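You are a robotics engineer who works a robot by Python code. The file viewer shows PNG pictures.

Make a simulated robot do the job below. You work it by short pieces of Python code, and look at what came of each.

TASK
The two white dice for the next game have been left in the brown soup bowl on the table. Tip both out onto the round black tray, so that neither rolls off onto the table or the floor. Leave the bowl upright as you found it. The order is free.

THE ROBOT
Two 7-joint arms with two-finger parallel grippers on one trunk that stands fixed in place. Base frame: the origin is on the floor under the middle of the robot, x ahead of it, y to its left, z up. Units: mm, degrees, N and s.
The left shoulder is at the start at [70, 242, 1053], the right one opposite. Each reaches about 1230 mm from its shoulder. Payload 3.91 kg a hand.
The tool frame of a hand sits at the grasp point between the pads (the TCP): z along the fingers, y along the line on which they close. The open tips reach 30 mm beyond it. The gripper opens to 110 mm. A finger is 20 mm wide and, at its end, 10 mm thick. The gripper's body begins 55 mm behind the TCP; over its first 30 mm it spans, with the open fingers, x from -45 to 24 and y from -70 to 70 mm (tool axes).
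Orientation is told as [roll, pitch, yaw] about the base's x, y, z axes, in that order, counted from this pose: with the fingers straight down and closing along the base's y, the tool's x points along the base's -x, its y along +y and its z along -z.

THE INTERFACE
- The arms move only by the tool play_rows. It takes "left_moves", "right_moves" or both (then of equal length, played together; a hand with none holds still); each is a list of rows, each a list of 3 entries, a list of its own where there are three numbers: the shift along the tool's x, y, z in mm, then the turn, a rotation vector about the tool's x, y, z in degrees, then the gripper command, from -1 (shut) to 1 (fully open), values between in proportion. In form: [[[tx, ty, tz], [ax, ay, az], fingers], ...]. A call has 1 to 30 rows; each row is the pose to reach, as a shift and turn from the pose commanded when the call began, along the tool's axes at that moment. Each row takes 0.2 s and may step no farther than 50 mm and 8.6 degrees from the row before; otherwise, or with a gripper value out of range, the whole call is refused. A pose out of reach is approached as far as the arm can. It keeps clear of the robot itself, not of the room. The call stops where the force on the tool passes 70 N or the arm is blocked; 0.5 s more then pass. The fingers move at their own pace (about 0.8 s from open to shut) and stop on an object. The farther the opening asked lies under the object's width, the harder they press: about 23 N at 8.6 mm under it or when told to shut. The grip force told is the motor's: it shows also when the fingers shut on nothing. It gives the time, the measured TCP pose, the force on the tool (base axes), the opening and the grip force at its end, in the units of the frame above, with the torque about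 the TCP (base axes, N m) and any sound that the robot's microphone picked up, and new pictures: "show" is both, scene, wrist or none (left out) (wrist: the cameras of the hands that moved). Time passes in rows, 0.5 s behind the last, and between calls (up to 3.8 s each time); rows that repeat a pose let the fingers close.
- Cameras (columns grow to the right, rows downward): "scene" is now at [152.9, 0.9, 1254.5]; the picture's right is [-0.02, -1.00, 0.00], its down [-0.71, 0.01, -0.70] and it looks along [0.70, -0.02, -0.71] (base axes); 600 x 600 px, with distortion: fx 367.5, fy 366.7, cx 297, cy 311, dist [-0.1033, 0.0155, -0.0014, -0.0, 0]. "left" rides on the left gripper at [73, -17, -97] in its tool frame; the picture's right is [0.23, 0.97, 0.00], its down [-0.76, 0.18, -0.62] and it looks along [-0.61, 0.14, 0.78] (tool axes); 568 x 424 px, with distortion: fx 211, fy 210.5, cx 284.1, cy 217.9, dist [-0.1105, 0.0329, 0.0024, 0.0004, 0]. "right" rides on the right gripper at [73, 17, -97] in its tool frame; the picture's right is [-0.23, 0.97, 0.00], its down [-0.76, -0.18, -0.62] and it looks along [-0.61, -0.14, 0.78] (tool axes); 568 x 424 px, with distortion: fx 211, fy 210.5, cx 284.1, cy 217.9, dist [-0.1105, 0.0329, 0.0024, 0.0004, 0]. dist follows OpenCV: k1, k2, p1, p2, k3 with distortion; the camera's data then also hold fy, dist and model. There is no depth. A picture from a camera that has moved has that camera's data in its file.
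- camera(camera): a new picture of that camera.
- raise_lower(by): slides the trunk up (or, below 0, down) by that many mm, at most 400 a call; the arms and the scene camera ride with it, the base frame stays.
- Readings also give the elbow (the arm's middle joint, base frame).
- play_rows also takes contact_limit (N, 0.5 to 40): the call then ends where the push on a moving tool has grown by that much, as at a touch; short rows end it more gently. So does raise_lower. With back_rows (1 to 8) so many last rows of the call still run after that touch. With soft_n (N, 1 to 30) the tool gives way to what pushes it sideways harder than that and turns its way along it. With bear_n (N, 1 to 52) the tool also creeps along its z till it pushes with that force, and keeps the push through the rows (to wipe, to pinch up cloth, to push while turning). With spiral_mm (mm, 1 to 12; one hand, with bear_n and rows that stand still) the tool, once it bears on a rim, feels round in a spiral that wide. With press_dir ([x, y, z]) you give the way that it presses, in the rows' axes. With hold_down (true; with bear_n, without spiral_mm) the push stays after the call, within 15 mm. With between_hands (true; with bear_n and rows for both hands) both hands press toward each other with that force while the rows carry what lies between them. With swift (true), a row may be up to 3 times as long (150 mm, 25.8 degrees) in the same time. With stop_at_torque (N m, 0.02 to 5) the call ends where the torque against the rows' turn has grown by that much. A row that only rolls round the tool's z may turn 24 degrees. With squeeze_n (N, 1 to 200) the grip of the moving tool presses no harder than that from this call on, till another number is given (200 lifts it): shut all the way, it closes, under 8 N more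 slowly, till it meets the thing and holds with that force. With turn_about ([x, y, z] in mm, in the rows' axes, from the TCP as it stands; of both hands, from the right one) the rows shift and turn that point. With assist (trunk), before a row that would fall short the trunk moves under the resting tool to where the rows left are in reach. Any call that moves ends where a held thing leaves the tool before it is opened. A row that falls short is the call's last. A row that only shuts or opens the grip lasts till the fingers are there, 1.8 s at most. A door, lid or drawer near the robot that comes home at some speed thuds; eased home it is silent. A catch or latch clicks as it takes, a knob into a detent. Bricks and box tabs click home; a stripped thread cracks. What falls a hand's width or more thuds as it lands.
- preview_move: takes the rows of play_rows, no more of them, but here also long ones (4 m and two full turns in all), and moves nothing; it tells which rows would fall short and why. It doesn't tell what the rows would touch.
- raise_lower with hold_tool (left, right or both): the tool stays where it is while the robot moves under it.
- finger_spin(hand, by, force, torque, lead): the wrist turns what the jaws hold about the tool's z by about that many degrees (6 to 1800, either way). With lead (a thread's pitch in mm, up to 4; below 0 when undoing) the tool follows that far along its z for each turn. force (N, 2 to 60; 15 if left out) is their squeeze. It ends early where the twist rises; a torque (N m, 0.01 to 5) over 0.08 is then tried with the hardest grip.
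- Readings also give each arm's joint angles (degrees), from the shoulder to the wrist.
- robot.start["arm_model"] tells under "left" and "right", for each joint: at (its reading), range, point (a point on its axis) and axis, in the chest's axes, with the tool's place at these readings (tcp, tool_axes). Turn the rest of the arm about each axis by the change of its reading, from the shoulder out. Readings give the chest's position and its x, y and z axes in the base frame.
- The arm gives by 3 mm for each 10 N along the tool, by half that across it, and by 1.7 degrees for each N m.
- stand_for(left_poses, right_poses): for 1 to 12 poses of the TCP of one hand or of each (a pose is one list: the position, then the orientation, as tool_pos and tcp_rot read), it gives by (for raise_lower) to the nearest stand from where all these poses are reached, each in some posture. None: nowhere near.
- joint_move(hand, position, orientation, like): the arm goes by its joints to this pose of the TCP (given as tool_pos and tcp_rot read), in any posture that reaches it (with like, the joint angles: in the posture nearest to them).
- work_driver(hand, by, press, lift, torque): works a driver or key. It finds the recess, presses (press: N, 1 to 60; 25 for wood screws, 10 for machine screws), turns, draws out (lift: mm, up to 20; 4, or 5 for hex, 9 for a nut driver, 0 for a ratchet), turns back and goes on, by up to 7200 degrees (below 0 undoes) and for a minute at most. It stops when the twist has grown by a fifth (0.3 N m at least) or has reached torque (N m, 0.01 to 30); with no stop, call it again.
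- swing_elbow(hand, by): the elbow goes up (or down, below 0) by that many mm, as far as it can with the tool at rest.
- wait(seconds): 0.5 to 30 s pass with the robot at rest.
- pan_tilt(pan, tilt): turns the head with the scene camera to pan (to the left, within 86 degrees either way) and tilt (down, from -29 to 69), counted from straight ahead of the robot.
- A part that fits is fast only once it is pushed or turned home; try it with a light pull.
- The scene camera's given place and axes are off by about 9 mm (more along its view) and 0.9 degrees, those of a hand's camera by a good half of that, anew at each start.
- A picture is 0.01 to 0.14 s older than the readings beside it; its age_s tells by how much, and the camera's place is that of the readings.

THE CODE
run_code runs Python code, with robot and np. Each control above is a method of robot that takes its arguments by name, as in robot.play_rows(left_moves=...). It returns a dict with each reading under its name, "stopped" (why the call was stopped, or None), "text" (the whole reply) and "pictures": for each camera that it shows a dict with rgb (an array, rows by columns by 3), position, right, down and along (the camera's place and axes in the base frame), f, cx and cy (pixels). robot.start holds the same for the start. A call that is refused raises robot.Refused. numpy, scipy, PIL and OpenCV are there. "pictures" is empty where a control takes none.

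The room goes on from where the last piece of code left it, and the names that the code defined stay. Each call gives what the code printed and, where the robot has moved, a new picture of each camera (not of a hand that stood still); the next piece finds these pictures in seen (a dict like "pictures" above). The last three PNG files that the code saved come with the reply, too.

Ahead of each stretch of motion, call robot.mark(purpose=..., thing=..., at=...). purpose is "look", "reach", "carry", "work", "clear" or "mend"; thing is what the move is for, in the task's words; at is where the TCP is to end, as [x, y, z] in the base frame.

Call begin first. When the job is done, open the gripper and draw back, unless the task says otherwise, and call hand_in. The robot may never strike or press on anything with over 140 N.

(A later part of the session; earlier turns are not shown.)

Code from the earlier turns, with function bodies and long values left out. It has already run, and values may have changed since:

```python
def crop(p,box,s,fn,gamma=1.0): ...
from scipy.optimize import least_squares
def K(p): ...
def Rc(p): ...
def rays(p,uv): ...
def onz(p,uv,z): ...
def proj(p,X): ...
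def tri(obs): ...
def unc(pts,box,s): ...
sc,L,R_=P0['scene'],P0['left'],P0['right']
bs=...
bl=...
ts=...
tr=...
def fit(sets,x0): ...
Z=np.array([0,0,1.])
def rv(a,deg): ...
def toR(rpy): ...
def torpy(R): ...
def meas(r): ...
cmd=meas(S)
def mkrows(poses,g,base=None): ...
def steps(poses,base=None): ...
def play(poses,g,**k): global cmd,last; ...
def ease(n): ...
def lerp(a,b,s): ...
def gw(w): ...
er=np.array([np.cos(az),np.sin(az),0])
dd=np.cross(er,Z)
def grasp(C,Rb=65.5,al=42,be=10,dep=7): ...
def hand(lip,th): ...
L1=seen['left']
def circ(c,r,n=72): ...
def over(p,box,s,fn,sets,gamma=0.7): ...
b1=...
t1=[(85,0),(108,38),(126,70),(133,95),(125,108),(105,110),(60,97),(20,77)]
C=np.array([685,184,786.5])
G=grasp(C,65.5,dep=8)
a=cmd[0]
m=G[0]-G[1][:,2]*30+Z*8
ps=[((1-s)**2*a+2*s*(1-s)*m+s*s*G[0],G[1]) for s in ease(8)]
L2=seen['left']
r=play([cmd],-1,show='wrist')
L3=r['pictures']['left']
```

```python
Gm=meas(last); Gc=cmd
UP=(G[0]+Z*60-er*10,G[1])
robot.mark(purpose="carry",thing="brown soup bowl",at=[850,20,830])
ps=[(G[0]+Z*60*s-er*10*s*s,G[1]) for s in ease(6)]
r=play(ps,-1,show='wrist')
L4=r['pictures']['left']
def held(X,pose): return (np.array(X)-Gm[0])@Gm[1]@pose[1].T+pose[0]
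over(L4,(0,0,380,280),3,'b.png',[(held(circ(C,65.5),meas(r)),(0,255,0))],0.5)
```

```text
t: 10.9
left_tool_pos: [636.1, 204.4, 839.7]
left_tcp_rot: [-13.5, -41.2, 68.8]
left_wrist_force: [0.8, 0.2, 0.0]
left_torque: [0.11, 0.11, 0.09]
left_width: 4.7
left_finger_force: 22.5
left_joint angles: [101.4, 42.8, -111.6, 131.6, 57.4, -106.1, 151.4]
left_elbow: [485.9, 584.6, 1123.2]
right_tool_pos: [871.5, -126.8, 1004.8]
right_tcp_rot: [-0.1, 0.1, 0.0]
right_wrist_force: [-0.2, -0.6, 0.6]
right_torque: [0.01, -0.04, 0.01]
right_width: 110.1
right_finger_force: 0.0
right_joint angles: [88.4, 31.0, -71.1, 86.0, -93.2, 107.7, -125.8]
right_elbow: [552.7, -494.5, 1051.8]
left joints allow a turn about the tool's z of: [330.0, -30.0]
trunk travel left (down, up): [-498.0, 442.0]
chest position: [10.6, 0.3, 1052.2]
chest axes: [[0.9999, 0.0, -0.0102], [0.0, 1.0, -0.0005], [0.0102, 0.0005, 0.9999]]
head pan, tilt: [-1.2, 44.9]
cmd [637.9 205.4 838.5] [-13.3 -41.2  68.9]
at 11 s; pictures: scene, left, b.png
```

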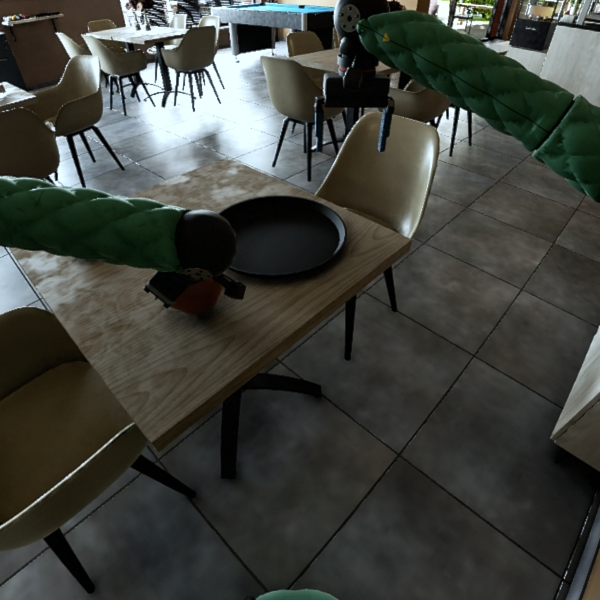

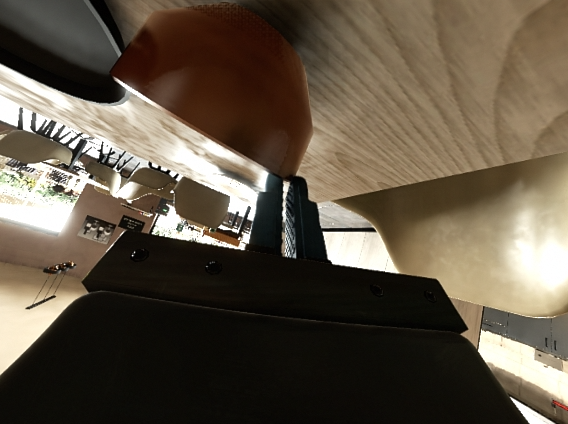

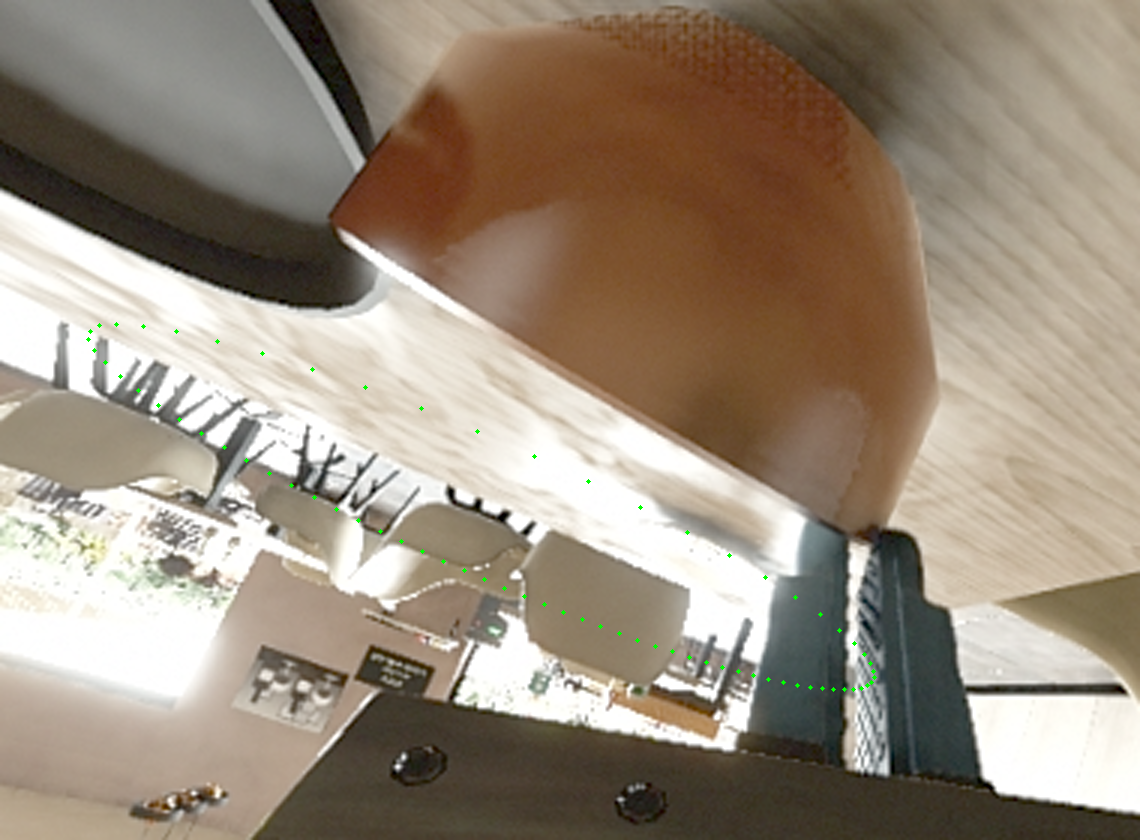

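```python
S4=seen['scene'];L5=seen['left']
crop(S4,(130,240,270,340),8,'a.png',0.45)
crop(L5,(80,0,350,260),4,'b.png',0.6)
print(np.abs(L5['rgb'].astype(float)-L4['rgb']).mean())
```

```text
1.7968237886438125
at 11 s; pictures: a.png, b.png
```

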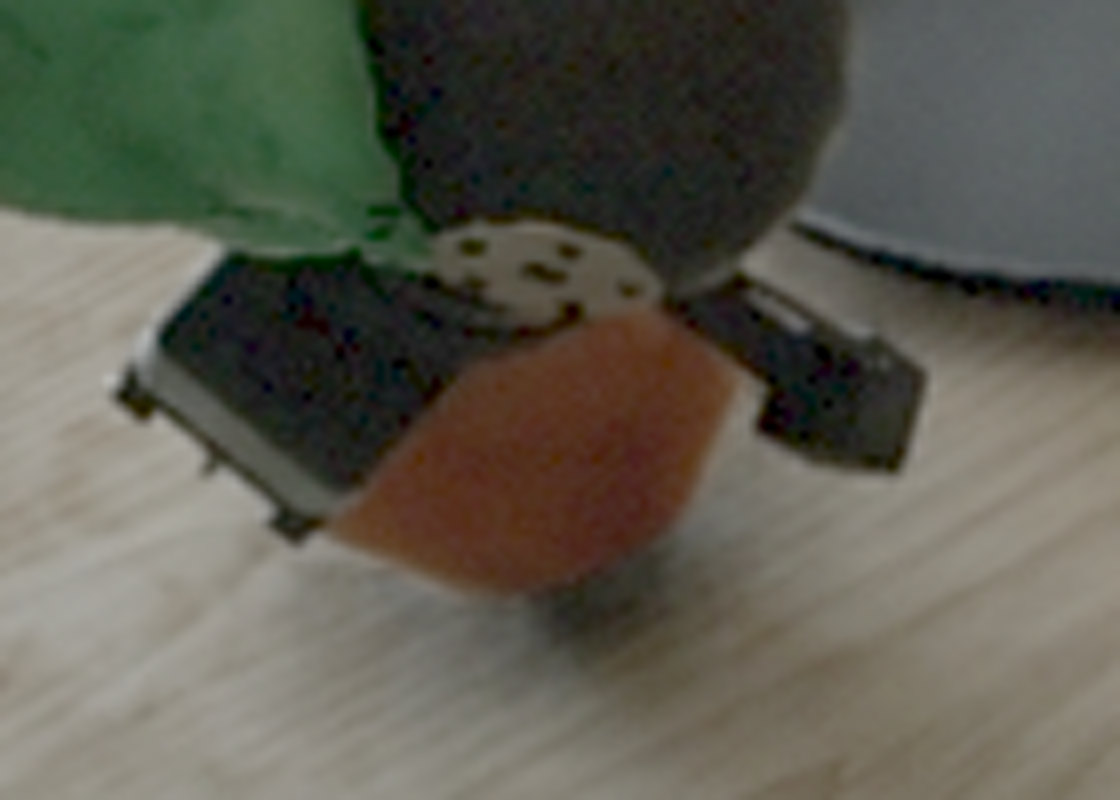

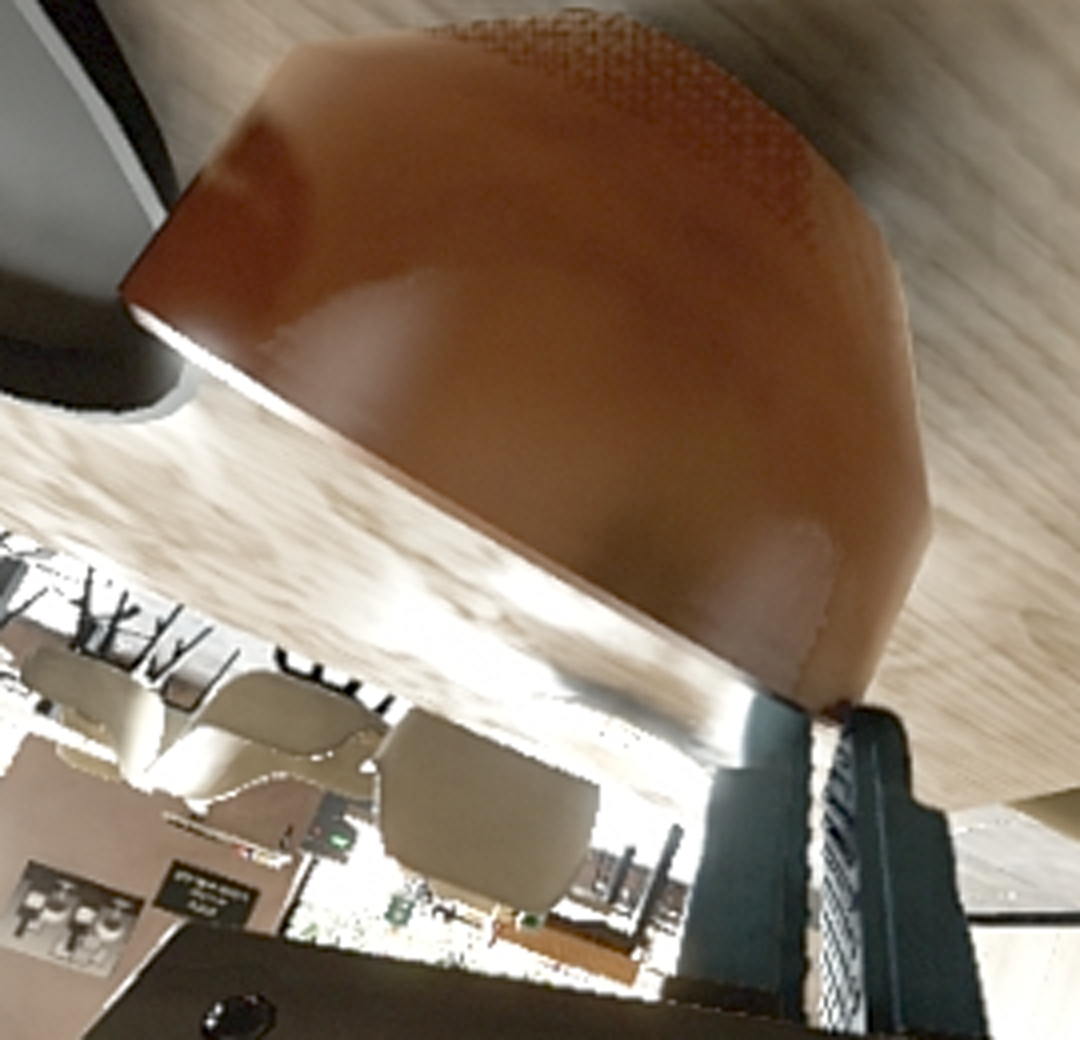

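```python
e=rays(L5,unc([(122,298),(850,722)],(80,0),4))
n=np.cross(e[0],e[1]);n/=np.linalg.norm(n);n*=np.sign(n[2])
half=np.arccos(e[0]@e[1])/2;b=e.sum(0);b/=np.linalg.norm(b)
c=L5['position']+b*65.5/np.sin(half)
print(n,np.degrees(np.arccos(n[2])),'n.er',n@er,'n.dd',n@dd,c)
p,R=meas(last)
u=np.cross(n,dd);u/=np.linalg.norm(u);v=np.cross(n,u)
a=np.linspace(0,2*np.pi,120,endpoint=False)
ring=lambda r,h:c-n*h+r*(np.outer(np.cos(a),u)+np.outer(np.sin(a),v))
X=(ring(63,0)-p)@R
print(X[(np.abs(X[:,0])<22)&(np.abs(X[:,1])<30)].round(1))
for r_,h in((65.5,0),(62,24),(55,42),(47,54),(36,63),(30,67)):
    Y=ring(r_,h);print(r_,h,Y[Y[:,2].argmin()].round(1))
sets=[(ring(65.5,0),(0,255,0)),(ring(62,24),(0,255,255)),(ring(55,42),(255,255,0)),(ring(47,54),(255,0,255)),(ring(32,66),(0,0,255))]
over(S4,(130,240,270,340),8,'a.png',sets,0.45)
over(L5,(80,0,350,260),4,'b.png',sets,0.6)
# profile from the side views
def prof(p,uv,c0):
    d=rays(p,uv);o=p['position']
    for z in range(786,715,-5):
        print(z,np.linalg.norm(onz(p,uv,z)[:,:2]-c0[:2],axis=1).min().round(1),end=' | ')
    print()
sil=unc([(856,660),(868,570),(885,480),(868,430),(830,355),(795,280),(740,220),(690,185),(620,155),(540,142),(400,125),(310,127),(220,195),(140,250),(60,305)],(0,0),3)
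sd=np.concatenate([np.linspace(a_,b_,10) for a_,b_ in zip(sil,sil[1:])])
prof(L2,sd[:70],C);prof(L2,sd[70:],C)
```

```text
[0.33488585 0.24300102 0.91038562] 24.44130479470841 n.er -0.1685191444724703 n.dd 0.3778879853073603 [706.43158712 194.38158558 796.03917233]
[[  2.    1.8  41.8]
 [  3.5   1.3  38.9]
 [  5.    0.6  36.1]
 [  6.6  -0.2  33.3]
 [  8.2  -1.2  30.6]
 [  9.8  -2.4  28. ]
 [ 11.5  -3.7  25.4]
 [ 13.1  -5.2  23. ]
 [ 14.8  -6.8  20.6]
 [ 16.5  -8.5  18.4]
 [ 18.2 -10.4  16.2]
 [ 19.8 -12.3  14.2]
 [ 21.5 -14.5  12.3]
 [-15.2 -28.  104.3]
 [-15.3 -25.3 102.4]
 [-15.4 -22.7 100.4]
 [-15.3 -20.2  98.2]
 [-15.2 -17.8  95.9]
 [-15.  -15.5  93.6]
 [-14.7 -13.4  91.1]
 [-14.3 -11.3  88.6]
 [-13.9  -9.4  85.9]
 [-13.3  -7.6  83.2]
 [-12.7  -5.9  80.5]
 [-12.   -4.4  77.6]
 [-11.2  -3.   74.7]
 [-10.3  -1.8  71.8]
 [ -9.3  -0.7  68.8]
 [ -8.3   0.2  65.8]
 [ -7.3   1.   62.8]
 [ -6.1   1.6  59.8]
 [ -4.9   2.   56.7]
 [ -3.6   2.3  53.7]
 [ -2.3   2.4  50.7]
 [ -0.9   2.4  47.7]
 [  0.5   2.2  44.7]]
65.5 0 [755.3 228.6 768.9]
62 24 [744.6 220.9 748.5]
55 42 [733.4 212.9 735. ]
47 54 [723.4 205.8 727.4]
36 63 [712.2 197.9 723.8]
30 67 [706.4 193.8 722.6]
786 66.1 | 781 64.7 | 776 63.8 | 771 62.7 | 766 61.8 | 761 61.0 | 756 60.3 | 751 59.2 | 746 55.3 | 741 51.0 | 736 46.8 | 731 42.7 | 726 38.7 | 721 33.9 | 716 28.1 | 
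786 65.2 | 781 64.4 | 776 63.5 | 771 62.6 | 766 61.7 | 761 60.8 | 756 60.0 | 751 58.9 | 746 55.4 | 741 51.3 | 736 47.2 | 731 43.0 | 726 38.6 | 721 33.7 | 716 28.3 |
at 11 s; pictures: a.png, b.png
```

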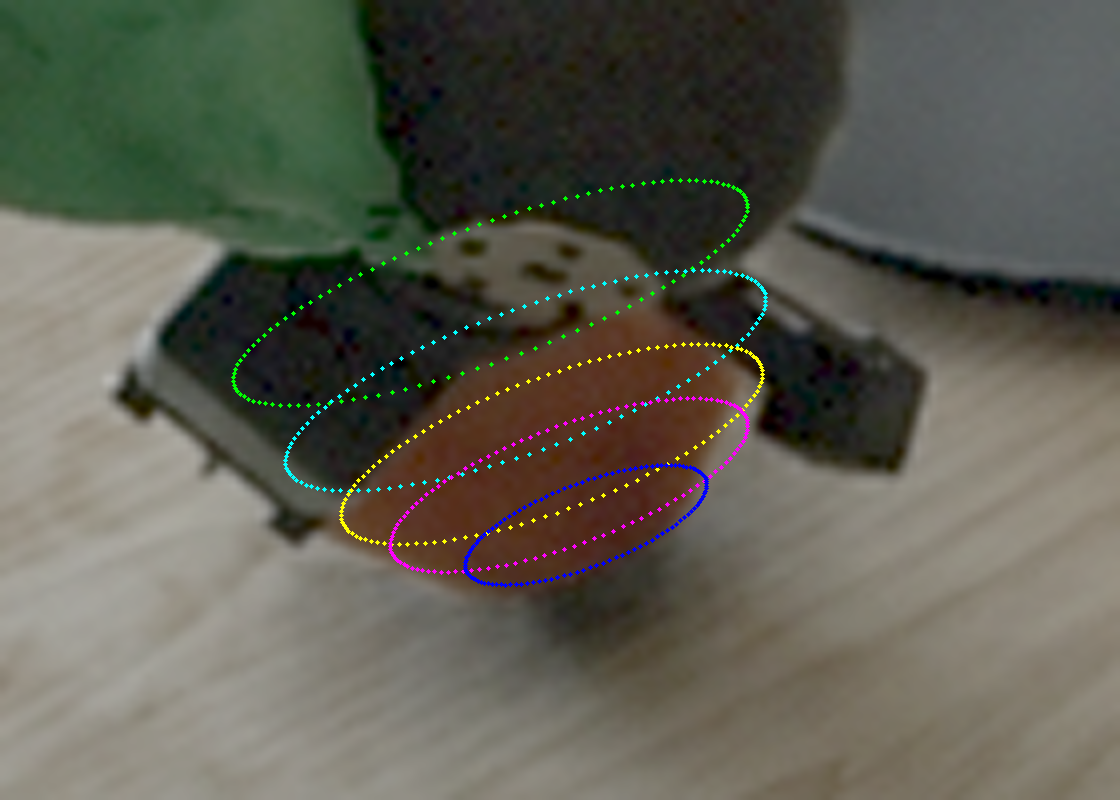

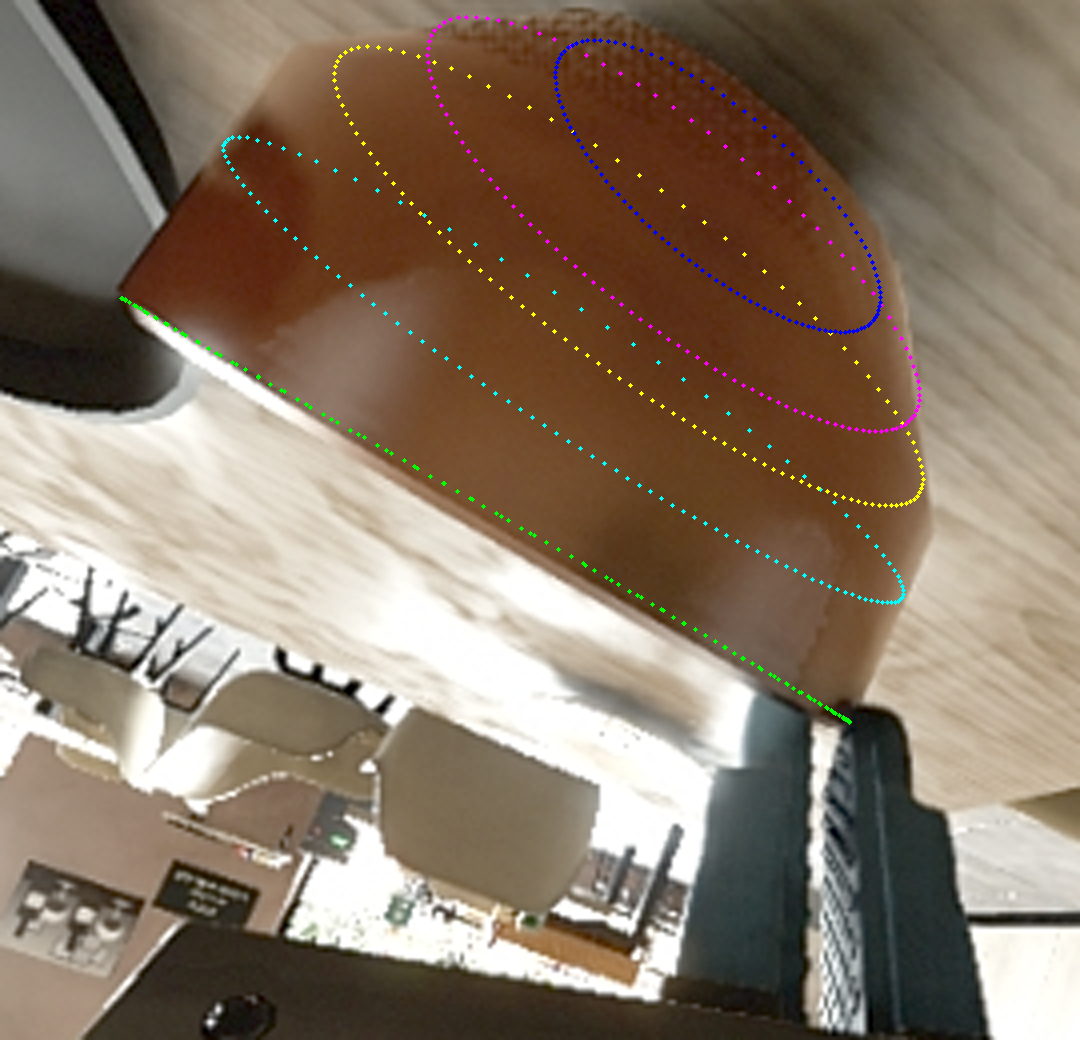

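```python
h=np.array([n[0],n[1],0]);h/=np.linalg.norm(h)
piv=np.array([708,195,720.5])
p,R=meas(last);gp=p+R@[8,0,30]
axb=np.cross(Z,h)
ps=[(cmd[0]+piv+rv(axb,-24.4*s)@(gp-piv)-gp,cmd[1]) for s in ease(8)]
print(gp,ps[-1][0]-cmd[0]+gp)
print(robot.preview_move(left_moves=mkrows(ps,-1))['text'])
robot.mark(purpose="mend",thing="brown soup bowl",at=ps[-1][0].tolist())
r=play(ps,-1,contact_limit=8)
```

```text
[647.40117198 214.16977505 812.48171557] [619.37839832 193.83579377 788.65563492]
every row is in reach
t: 13.1
left_tool_pos: [609.6, 183.5, 820.2]
left_tcp_rot: [-13.5, -41.4, 68.9]
left_wrist_force: [-0.6, -0.3, 2.2]
left_torque: [0.07, -0.08, -0.02]
left_width: 3.7
left_finger_force: 22.9
left_joint angles: [98.5, 40.2, -111.5, 133.6, 56.7, -108.6, 156.4]
left_elbow: [504.8, 564.7, 1107.0]
right_tool_pos: [871.7, -127.0, 1004.8]
right_tcp_rot: [-0.1, 0.1, 0.0]
right_wrist_force: [-0.4, -0.6, 0.0]
right_torque: [0.0, 0.0, 0.02]
right_width: 110.1
right_finger_force: 0.0
right_joint angles: [88.4, 30.9, -71.1, 85.9, -93.2, 107.7, -125.8]
right_elbow: [549.7, -488.3, 1051.6]
left joints allow a turn about the tool's z of: [340.0, -20.0]
trunk travel left (down, up): [-498.0, 442.0]
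chest position: [10.6, 0.0, 1052.2]
chest axes: [[0.9999, 0.0, -0.0101], [0.0, 1.0, -0.0001], [0.0101, 0.0001, 0.9999]]
head pan, tilt: [-1.2, 44.9]
cmd [609.9 185.1 814.7] [-13.3 -41.2  68.9]
at 13 s; pictures: scene, left
```

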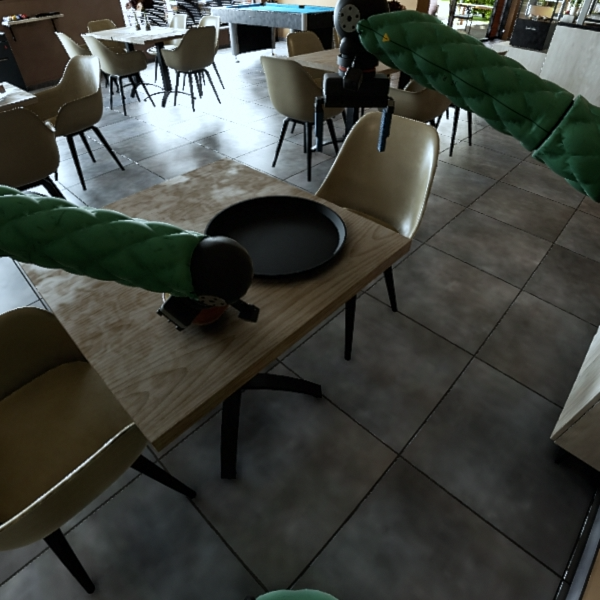

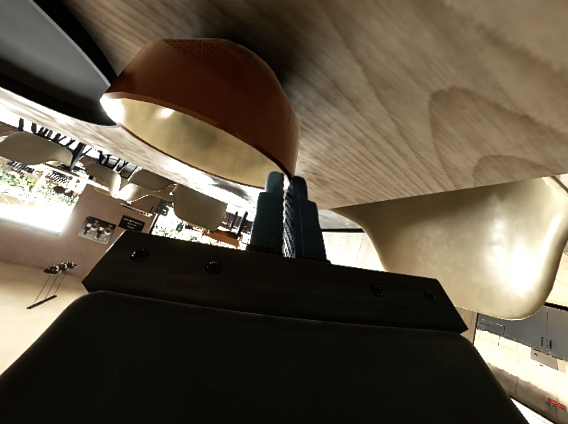

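```python
L6=seen['left']
over(L6,(80,0,350,220),4,'b.png',[(circ([682,178,786.5],65.5),(0,255,0)),(circ([682,178,751],59.2),(0,255,255))],0.6)
def setdir(a):
    global d2,ax2
    d2=np.array([np.cos(np.radians(a)),np.sin(np.radians(a)),0]);ax2=np.cross(Z,d2)
def grasp2(C,dep=-1):
    Rg=rv(ax2,-10.3)@np.array([ax2,d2,-Z]).T
    return C-d2*63-Z*dep,Rg
def hand2(lip,th):
    Q=rv(ax2,th); return lip+Q@(G2[0]-(C2+d2*65.5)),Q@G2[1]
C2=np.array([682,178,786.5]);T=np.array([936,37,725.])
for a in (70,80,90):
    setdir(a);G2=grasp2(C2);print(a,np.linalg.det(G2[1]),torpy(G2[1]))
    lipT=T-d2*10
    seq=[(G2[0]-G2[1][:,2]*55,G2[1]),G2,(G2[0]+Z*60,G2[1]),hand2(lipT+Z*60,55),hand2(lipT+Z*25,90),hand2(lipT+Z*22,110),hand2(lipT+Z*35,120)]
    for p,R in seq: print(p.round(0),torpy(R).round(0),'wrist',(p-R[:,2]*190).round(0),'cam',(p+R@[73,-17,-97]).round(0))
    print(robot.preview_move(left_moves=mkrows(seq,0))['text'])
```

```text
70 0.9999999999999997 [ 10.3   0.  -20. ]
[657. 110. 842.] [ 10.   0. -20.] wrist [ 645.   78. 1029.] cam [577. 103. 934.]
[660. 119. 788.] [ 10.   0. -20.] wrist [649.  87. 974.] cam [580. 112. 880.]
[660. 119. 848.] [ 10.   0. -20.] wrist [ 649.   87. 1034.] cam [580. 112. 940.]
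[908. -41. 891.] [-45.   0. -20.] wrist [ 953.   85. 1026.] cam [858.  37. 972.]
[933.  29. 878.] [-80.   0. -20.] wrist [997. 204. 912.] cam [896. 140. 913.]
[948.  70. 867.] [-100.    0.  -20.] wrist [1012.  246.  835.] cam [913. 187. 868.]
[955.  89. 871.] [-110.    0.  -20.] wrist [1016.  257.  807.] cam [919. 205. 854.]
every row is in reach
80 0.9999999999999996 [ 1.03000000e+01  1.27222187e-14 -1.00000000e+01]
[669. 106. 842.] [ 10.   0. -10.] wrist [ 663.   73. 1029.] cam [592.  85. 934.]
[671. 116. 788.] [ 10.   0. -10.] wrist [665.  83. 974.] cam [593.  95. 880.]
[671. 116. 848.] [ 10.   0. -10.] wrist [ 665.   83. 1034.] cam [593.  95. 940.]
[922. -45. 891.] [-45.   0. -10.] wrist [ 945.   87. 1026.] cam [859.  23. 972.]
[934.  28. 878.] [-80.   0. -10.] wrist [967. 212. 912.] cam [879. 132. 913.]
[942.  71. 867.] [-100.    0.  -10.] wrist [975. 256. 835.] cam [887. 181. 868.]
[946.  91. 871.] [-110.    0.  -10.] wrist [977. 267. 807.] cam [891. 200. 854.]
every row is in reach
90 0.9999999999999998 [ 1.03000000e+01  0.00000000e+00 -3.18055468e-15]
[682. 105. 842.] [10.  0. -0.] wrist [ 682.   71. 1029.] cam [609.  71. 934.]
[682. 115. 788.] [10.  0. -0.] wrist [682.  81. 974.] cam [609.  81. 880.]
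[682. 115. 848.] [10.  0. -0.] wrist [ 682.   81. 1034.] cam [609.  81. 940.]
[936. -46. 891.] [-45.   0.  -0.] wrist [ 936.   88. 1026.] cam [863.  10. 972.]
[936.  28. 878.] [-80.   0.   0.] wrist [936. 215. 912.] cam [863. 120. 913.]
[936.  72. 867.] [-100.    0.    0.] wrist [936. 259. 835.] cam [863. 170. 868.]
[936.  92. 871.] [-110.    0.    0.] wrist [936. 271. 807.] cam [863. 189. 854.]
every row is in reach
at 13 s; pictures: scene, b.png
```

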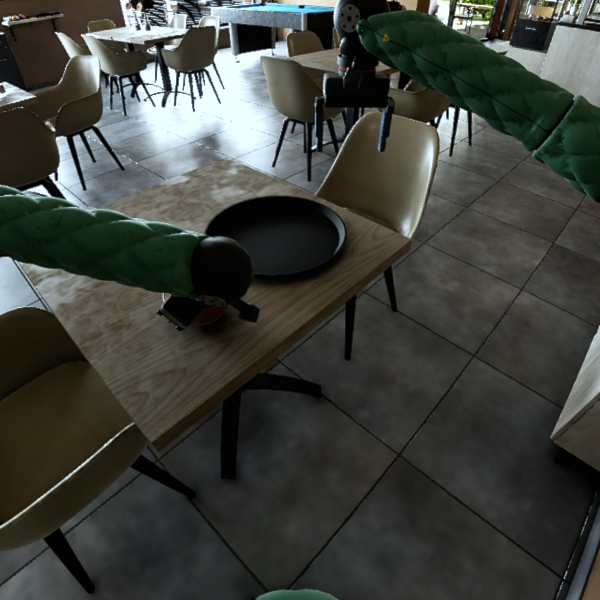

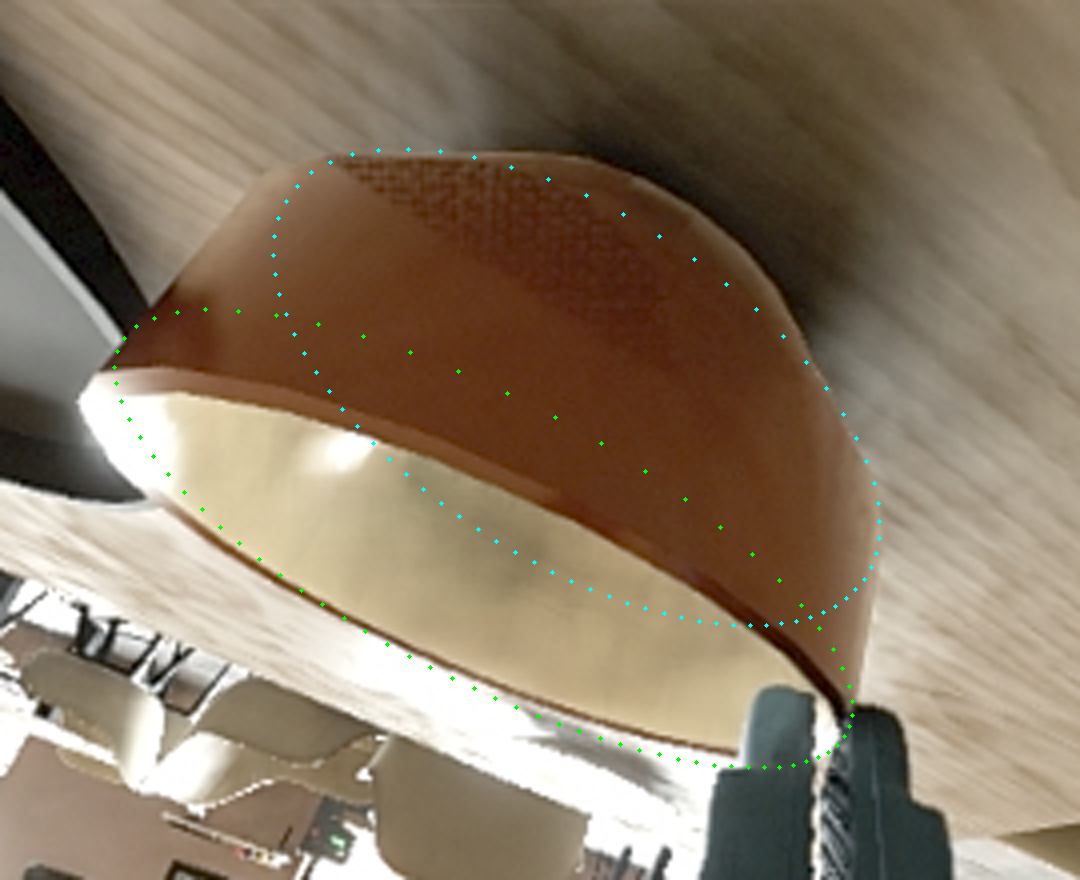

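```python
def fitrim(p,uv,c0,n0=Z,r=64.5):
    d=rays(p,uv);o=p['position']
    u=np.cross(n0,[1,0,0]);u/=np.linalg.norm(u);v=np.cross(n0,u)
    def nn(x): m=n0+u*x[3]+v*x[4];return m/np.linalg.norm(m)
    a=np.linspace(0,2*np.pi,2000)
    def f(x):
        m=nn(x);uu=np.cross(m,[1,0,0]);uu/=np.linalg.norm(uu);vv=np.cross(m,uu)
        X=x[:3]+r*(np.outer(np.cos(a),uu)+np.outer(np.sin(a),vv))-o;X/=np.linalg.norm(X,axis=1)[:,None]
        i=np.clip((d@X.T).argmax(1),0,1998);t=np.cross(X[i],X[i+1]);t/=np.linalg.norm(t,axis=1)[:,None]
        return (t*d).sum(1)*200
    s=least_squares(f,list(c0)+[0,0]);return s.x[:3],nn(s.x),s.fun.std()
c,n,e_=fitrim(L6,unc([(82,400),(120,380),(250,395),(400,440),(550,500),(700,585),(800,660),(842,730),(720,750),(600,725),(450,672),(300,595),(170,510)],(80,0),4),[685,183,790])
print(c,n,e_,np.degrees(np.arccos(n[2])))
tl=min(8,np.degrees(np.arccos(n[2])));h=np.array([n[0],n[1],0]);h/=np.linalg.norm(h)
piv=c-n*66+h*33;piv[2]=720.5
p,R=meas(last);gp=p+R@[8,0,30]
dl=piv+rv(np.cross(Z,h),-tl)@(gp-piv)-gp;print(dl,piv-h*33)
```

```text
[681.13117468 176.33035478 790.45504941] [0.02997532 0.10388348 0.99413767] 0.4104182159830181 6.207049798852341
[-2.13150291 -7.3870077  -3.25556585] [679.1528034  169.47404518 720.5       ]
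at 13 s; pictures: none, as the robot has not moved
```

```python
C2=np.array([680,170,786.5]);setdir(80);G2=grasp2(C2)
PRE2=(G2[0]-G2[1][:,2]*55,G2[1])
A=(cmd[0]+dl,cmd[1])
ps=[lerp(cmd,A,s) for s in ease(3)]+[A];gs=[-1,-1,-1,gw(36)]
N=18;b0=A[0];b1_=A[0]+Z*70-dd*10;b2=PRE2[0]+Z*15;b3=PRE2[0]
for i,s in enumerate(ease(N)):
    t=np.clip((i-1)/(N-2),0,1);w=0.6*t*t*(3-2*t)+0.4*t
    ps.append(((1-s)**3*b0+3*s*(1-s)**2*b1_+3*s*s*(1-s)*b2+s**3*b3,lerp(A,PRE2,w)[1]));gs.append(gw(36))
print(steps(ps).max(0),[round(min((p+R@[x,y,33])[2] for x in(-10,10) for y in(-28,28))) for p,R in ps])
pv=robot.preview_move(left_moves=mkrows(ps,gs))['text'];print(pv)
if pv.startswith('every'):
    robot.mark(purpose="mend",thing="brown soup bowl",at=G2[0].tolist())
    r=play(ps,gs)
```

```text
[12.1  6.7] [778, 777, 776, 776, 778, 783, 790, 799, 807, 815, 821, 822, 822, 821, 818, 815, 812, 809, 806, 805, 804, 804]
every row is in reach
t: 18.3
left_tool_pos: [666.4, 96.8, 844.8]
left_tcp_rot: [10.3, 0.1, -10.2]
left_wrist_force: [0.3, 0.1, 0.7]
left_torque: [0.06, 0.01, 0.02]
left_width: 35.9
left_finger_force: 0.0
left_joint angles: [100.5, 36.8, -104.0, 117.0, 89.8, -89.1, 69.1]
left_elbow: [518.3, 538.5, 1124.8]
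right_tool_pos: [871.7, -127.1, 1004.7]
right_tcp_rot: [-0.1, 0.1, 0.0]
right_wrist_force: [-0.6, -0.1, 0.7]
right_torque: [0.01, -0.02, -0.01]
right_width: 110.1
right_finger_force: 0.1
right_joint angles: [88.4, 31.0, -71.0, 86.0, -93.2, 107.8, -125.8]
right_elbow: [549.0, -490.1, 1049.2]
left joints allow a turn about the tool's z of: [240.0, -100.0]
trunk travel left (down, up): [-498.0, 442.0]
chest position: [10.1, 0.2, 1052.2]
chest axes: [[0.9999, 0.0, -0.0109], [0.0, 1.0, -0.0001], [0.0109, 0.0001, 0.9999]]
head pan, tilt: [-1.2, 44.9]
cmd [667.4  98.3 841.6] [ 10.3   0.  -10. ]
at 18 s; pictures: scene, left
```

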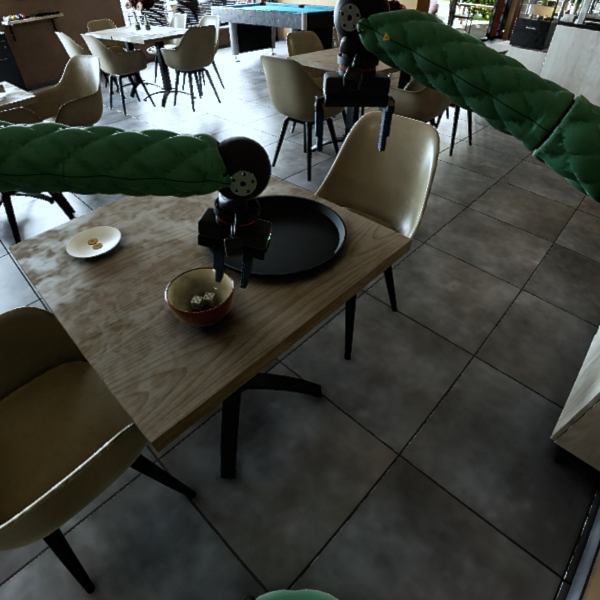

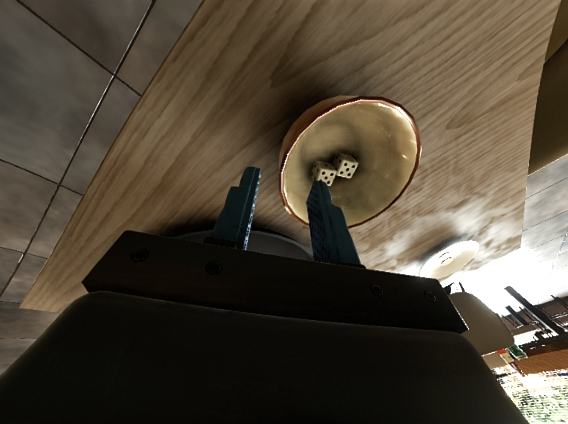

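```python
L7=seen['left'];S7=seen['scene']
p,R=meas(last)
tips=np.array([p+R@[x,y,30] for x in(-10,10) for y in(-18,18)])
over(L7,(230,80,440,250),5,'a.png',[(circ(C2,65.5),(0,255,0)),(tips,(255,0,0))],0.6)
over(S7,(150,230,280,340),8,'b.png',[(circ(C2,65.5),(0,255,0)),(tips,(255,0,0))],0.5)
```

```text
at 18 s; pictures: a.png, b.png
```

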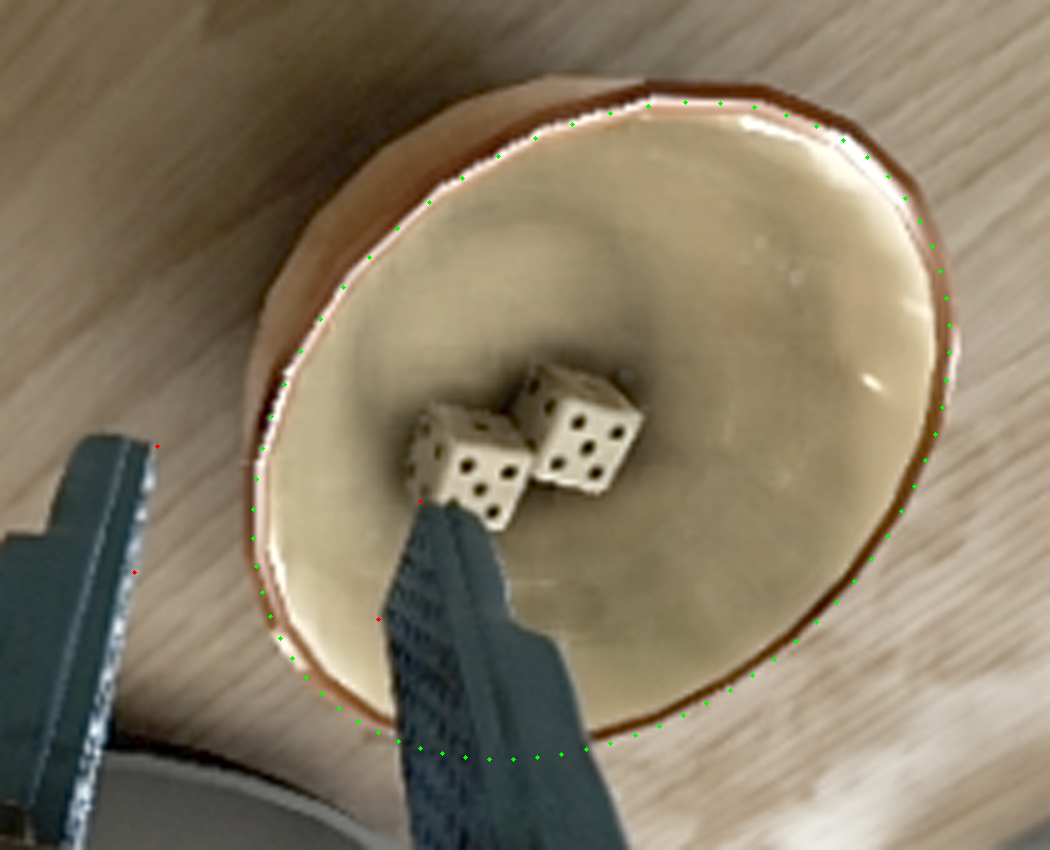

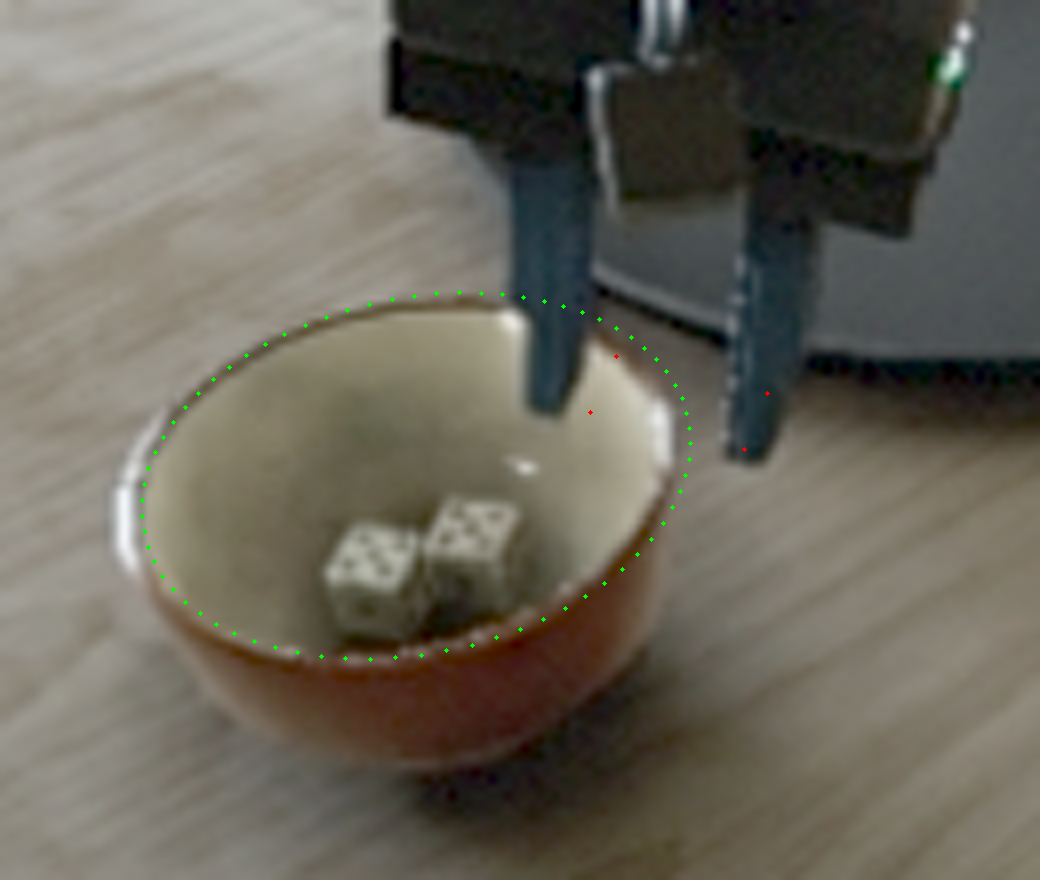

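```python
b7=unc([(260,480),(287,375),(355,270),(440,188),(540,135),(650,103),(760,105),(845,138),(912,205),(942,290),(940,400),(895,515),(820,608),(730,682),(620,732),(380,720),(300,665),(263,570)],(230,80),5)
for z in (784,786.5,789):
    X=onz(L7,b7,z);r=least_squares(lambda x:np.linalg.norm(X[:,:2]-x[:2],axis=1)-x[2],[650,180,60]);print(z,r.x.round(1),r.fun.std().round(2))
print(onz(L7,unc([(480,490),(587,447)],(230,80),5),746))
V=onz(L7,unc([(287,375),(355,270),(440,188),(540,135),(650,103),(760,105),(845,138),(912,205)],(230,80),5),786.5)-[679,170,0]
print(np.degrees(np.arctan2(V[:,1],V[:,0]))%360)
```

```text
784 [679.8 171.1  65.6] 0.37
786.5 [678.4 169.5  64.5] 0.36
789 [676.9 168.   63.4] 0.35
[[701.75160119 162.44916676 746.        ]
 [691.83051232 185.55125533 746.        ]]
[249.50978031 233.02419529 218.5537704  204.67493483 189.95146569
 174.32204532 159.69194173 142.84426166]
at 18 s; pictures: none, as the robot has not moved
```

```python
off=cmd[0]-meas(last)[0];print(off)
cmd=(cmd[0]-np.array([1,1,2.5]),cmd[1])
C2=np.array([679,170,786.]);G2=grasp2(C2,0)
robot.mark(purpose="reach",thing="brown soup bowl",at=G2[0].tolist())
r=play([lerp(cmd,G2,s) for s in ease(7)],gw(36),contact_limit=5,show='wrist')
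La=r['pictures']['left']
if r['stopped'] is None:
    r=play([cmd],-1,show='wrist');Lb=r['pictures']['left']
    over(La,(200,0,568,300),3,'a.png',[(circ(C2,65),(0,255,0))],0.6)
    over(Lb,(200,0,568,300),3,'b.png',[(circ(C2,65),(0,255,0))],0.6)
```

```text
[ 0.95248747  1.47239214 -3.18632291]
t: 20.9
left_tool_pos: [666.4, 108.9, 791.3]
left_tcp_rot: [10.3, 0.1, -10.1]
left_wrist_force: [0.3, 0.3, -0.4]
left_torque: [-0.02, 0.02, -0.01]
left_width: 35.9
left_finger_force: 0.0
left_joint angles: [97.4, 37.5, -106.5, 116.9, 85.5, -86.3, 69.2]
left_elbow: [518.7, 543.2, 1099.5]
right_tool_pos: [871.7, -127.0, 1004.7]
right_tcp_rot: [-0.1, 0.1, 0.0]
right_wrist_force: [0.4, -0.1, 0.3]
right_torque: [-0.02, 0.02, -0.01]
right_width: 110.1
right_finger_force: 0.0
right_joint angles: [88.5, 31.0, -71.0, 86.0, -93.2, 107.8, -125.8]
right_elbow: [549.0, -490.1, 1049.2]
left joints allow a turn about the tool's z of: [240.0, -100.0]
trunk travel left (down, up): [-498.0, 442.0]
chest position: [10.1, 0.3, 1051.7]
chest axes: [[0.9999, 0.0, -0.0109], [0.0, 1.0, -0.0002], [0.0109, 0.0002, 0.9999]]
head pan, tilt: [-1.2, 44.9]
cmd [668.1 108.  786. ] [ 10.3   0.  -10. ]
t: 21.7
left_tool_pos: [666.9, 107.5, 790.1]
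left_tcp_rot: [10.2, 0.0, -10.1]
left_wrist_force: [-0.2, 0.4, -0.3]
left_mean force: [0.16, -0.06, 0.64]
left_torque: [-0.07, -0.06, 0.05]
left_width: 4.0
left_finger_force: 22.8
left_joint angles: [97.4, 37.4, -106.5, 116.9, 85.5, -86.2, 69.2]
left_elbow: [518.7, 543.2, 1099.5]
right_tool_pos: [871.6, -127.0, 1004.8]
right_tcp_rot: [-0.1, 0.1, 0.0]
right_wrist_force: [-0.8, -0.1, 0.0]
right_mean force: [0.14, 0.02, 0.0]
right_torque: [0.01, 0.02, -0.03]
right_width: 110.1
right_finger_force: 0.2
right_joint angles: [88.5, 31.0, -71.0, 86.0, -93.2, 107.8, -125.8]
right_elbow: [549.0, -490.1, 1049.2]
left joints allow a turn about the tool's z of: [240.0, -100.0]
trunk travel left (down, up): [-498.0, 442.0]
chest position: [10.0, 0.3, 1051.7]
chest axes: [[0.9999, 0.0, -0.0109], [0.0, 1.0, -0.0002], [0.0109, 0.0002, 0.9999]]
head pan, tilt: [-1.2, 44.9]
cmd [668.1 108.  786. ] [ 10.3   0.  -10. ]
at 22 s; pictures: scene, left, a.png, b.png
```

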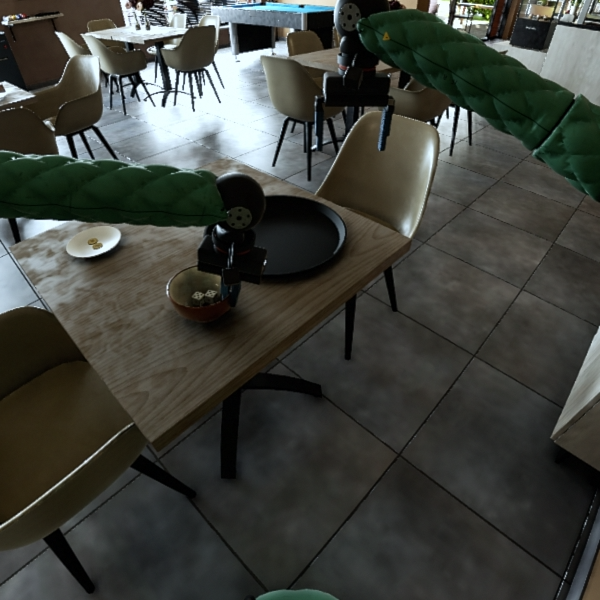

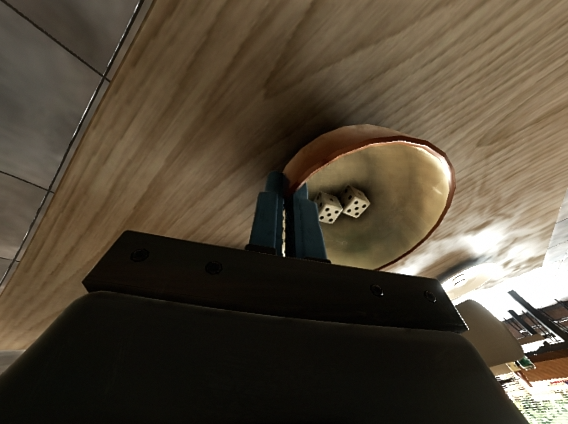

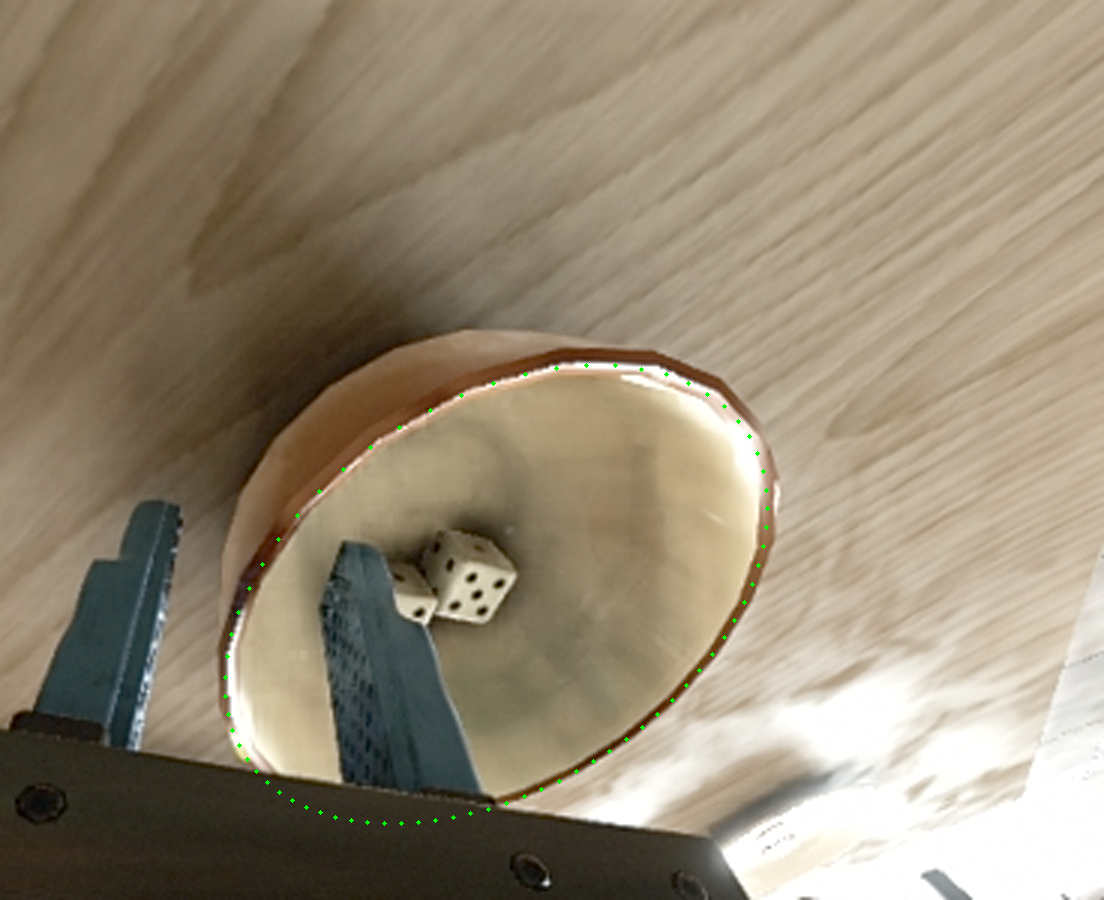

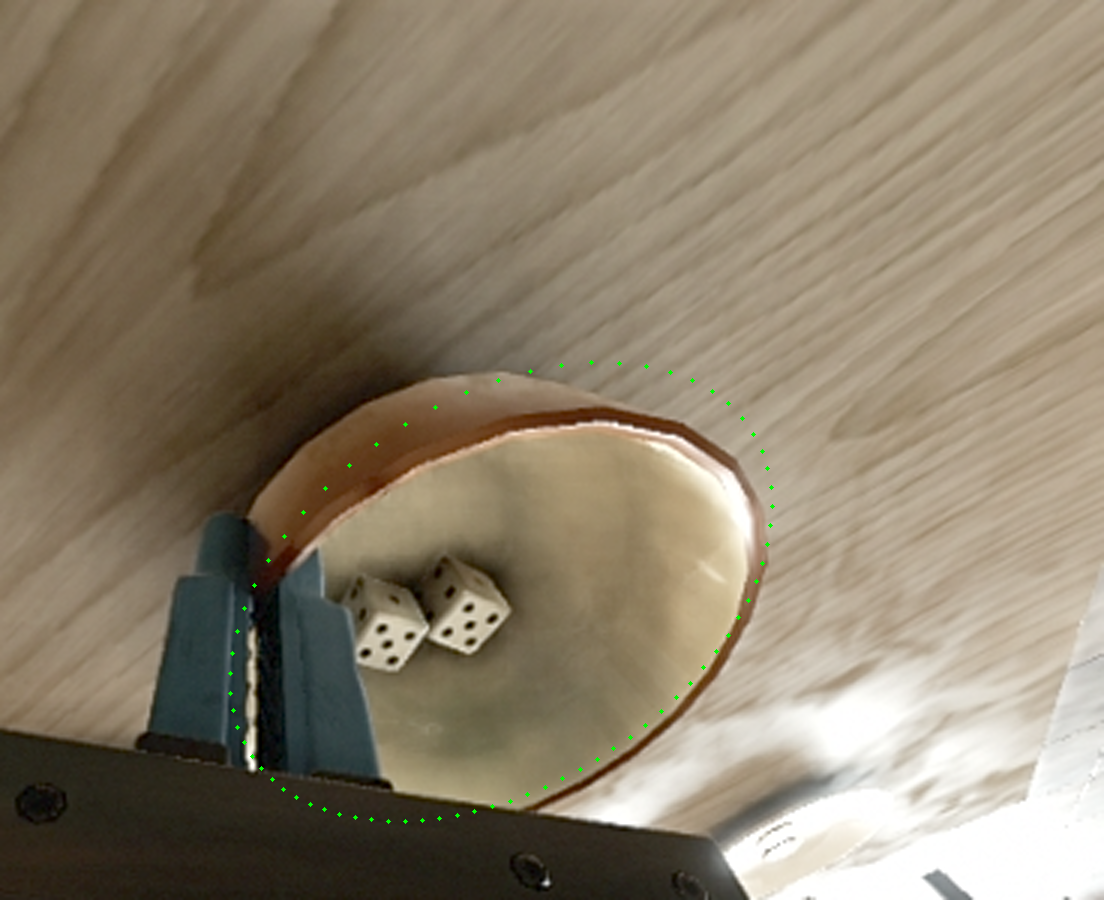

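```python
Lc=seen['left'];Sc=seen['scene']
uv=unc([(330,523),(410,470),(510,432),(600,423),(680,438),(735,474),(757,520),(752,595),(715,675),(650,740),(590,780),(545,803)],(200,0),3)
c,n,e_=fitrim(Lb,uv,C2);print(c,n,e_,np.degrees(np.arccos(n[2])))
def ringn(c,n,r,h=0,N=90):
    u=np.cross(n,[1,0,0]);u/=np.linalg.norm(u);v=np.cross(n,u);a=np.linspace(0,2*np.pi,N,endpoint=False)
    return c-n*h+r*(np.outer(np.cos(a),u)+np.outer(np.sin(a),v))
p,R=meas(last);print('tool',(c-p)@R,n@R)
X=(ringn(c,n,63.5)-p)@R;print(X[(np.abs(X[:,0])<22)&(np.abs(X[:,1])<30)].round(1))
over(Lc,(220,100,470,290),4,'a.png',[(ringn(c,n,64.5),(0,255,0)),(ringn(c,n,59.2,35),(0,255,255))],0.5)
over(Sc,(150,230,280,340),8,'b.png',[(ringn(c+[0,5,0],n,65),(0,255,0))],0.5)
```

```text
[686.98818426 167.14872937 789.07541035] [ 0.03629159 -0.0288295   0.99892531] 0.23994786113600713 2.656547438083337
tool [-9.3164789  61.08194509 12.0314193 ] [-0.04078492  0.15522402 -0.98703703]
[[ 18.4   4.8   2. ]
 [ 14.3   3.    1.9]
 [ 10.2   1.5   1.9]
 [  5.9   0.3   1.8]
 [  1.6  -0.6   1.9]
 [ -2.8  -1.3   2. ]
 [ -7.2  -1.6   2.1]
 [-11.6  -1.6   2.3]
 [-16.1  -1.3   2.5]
 [-20.4  -0.7   2.8]]
at 22 s; pictures: a.png, b.png
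```

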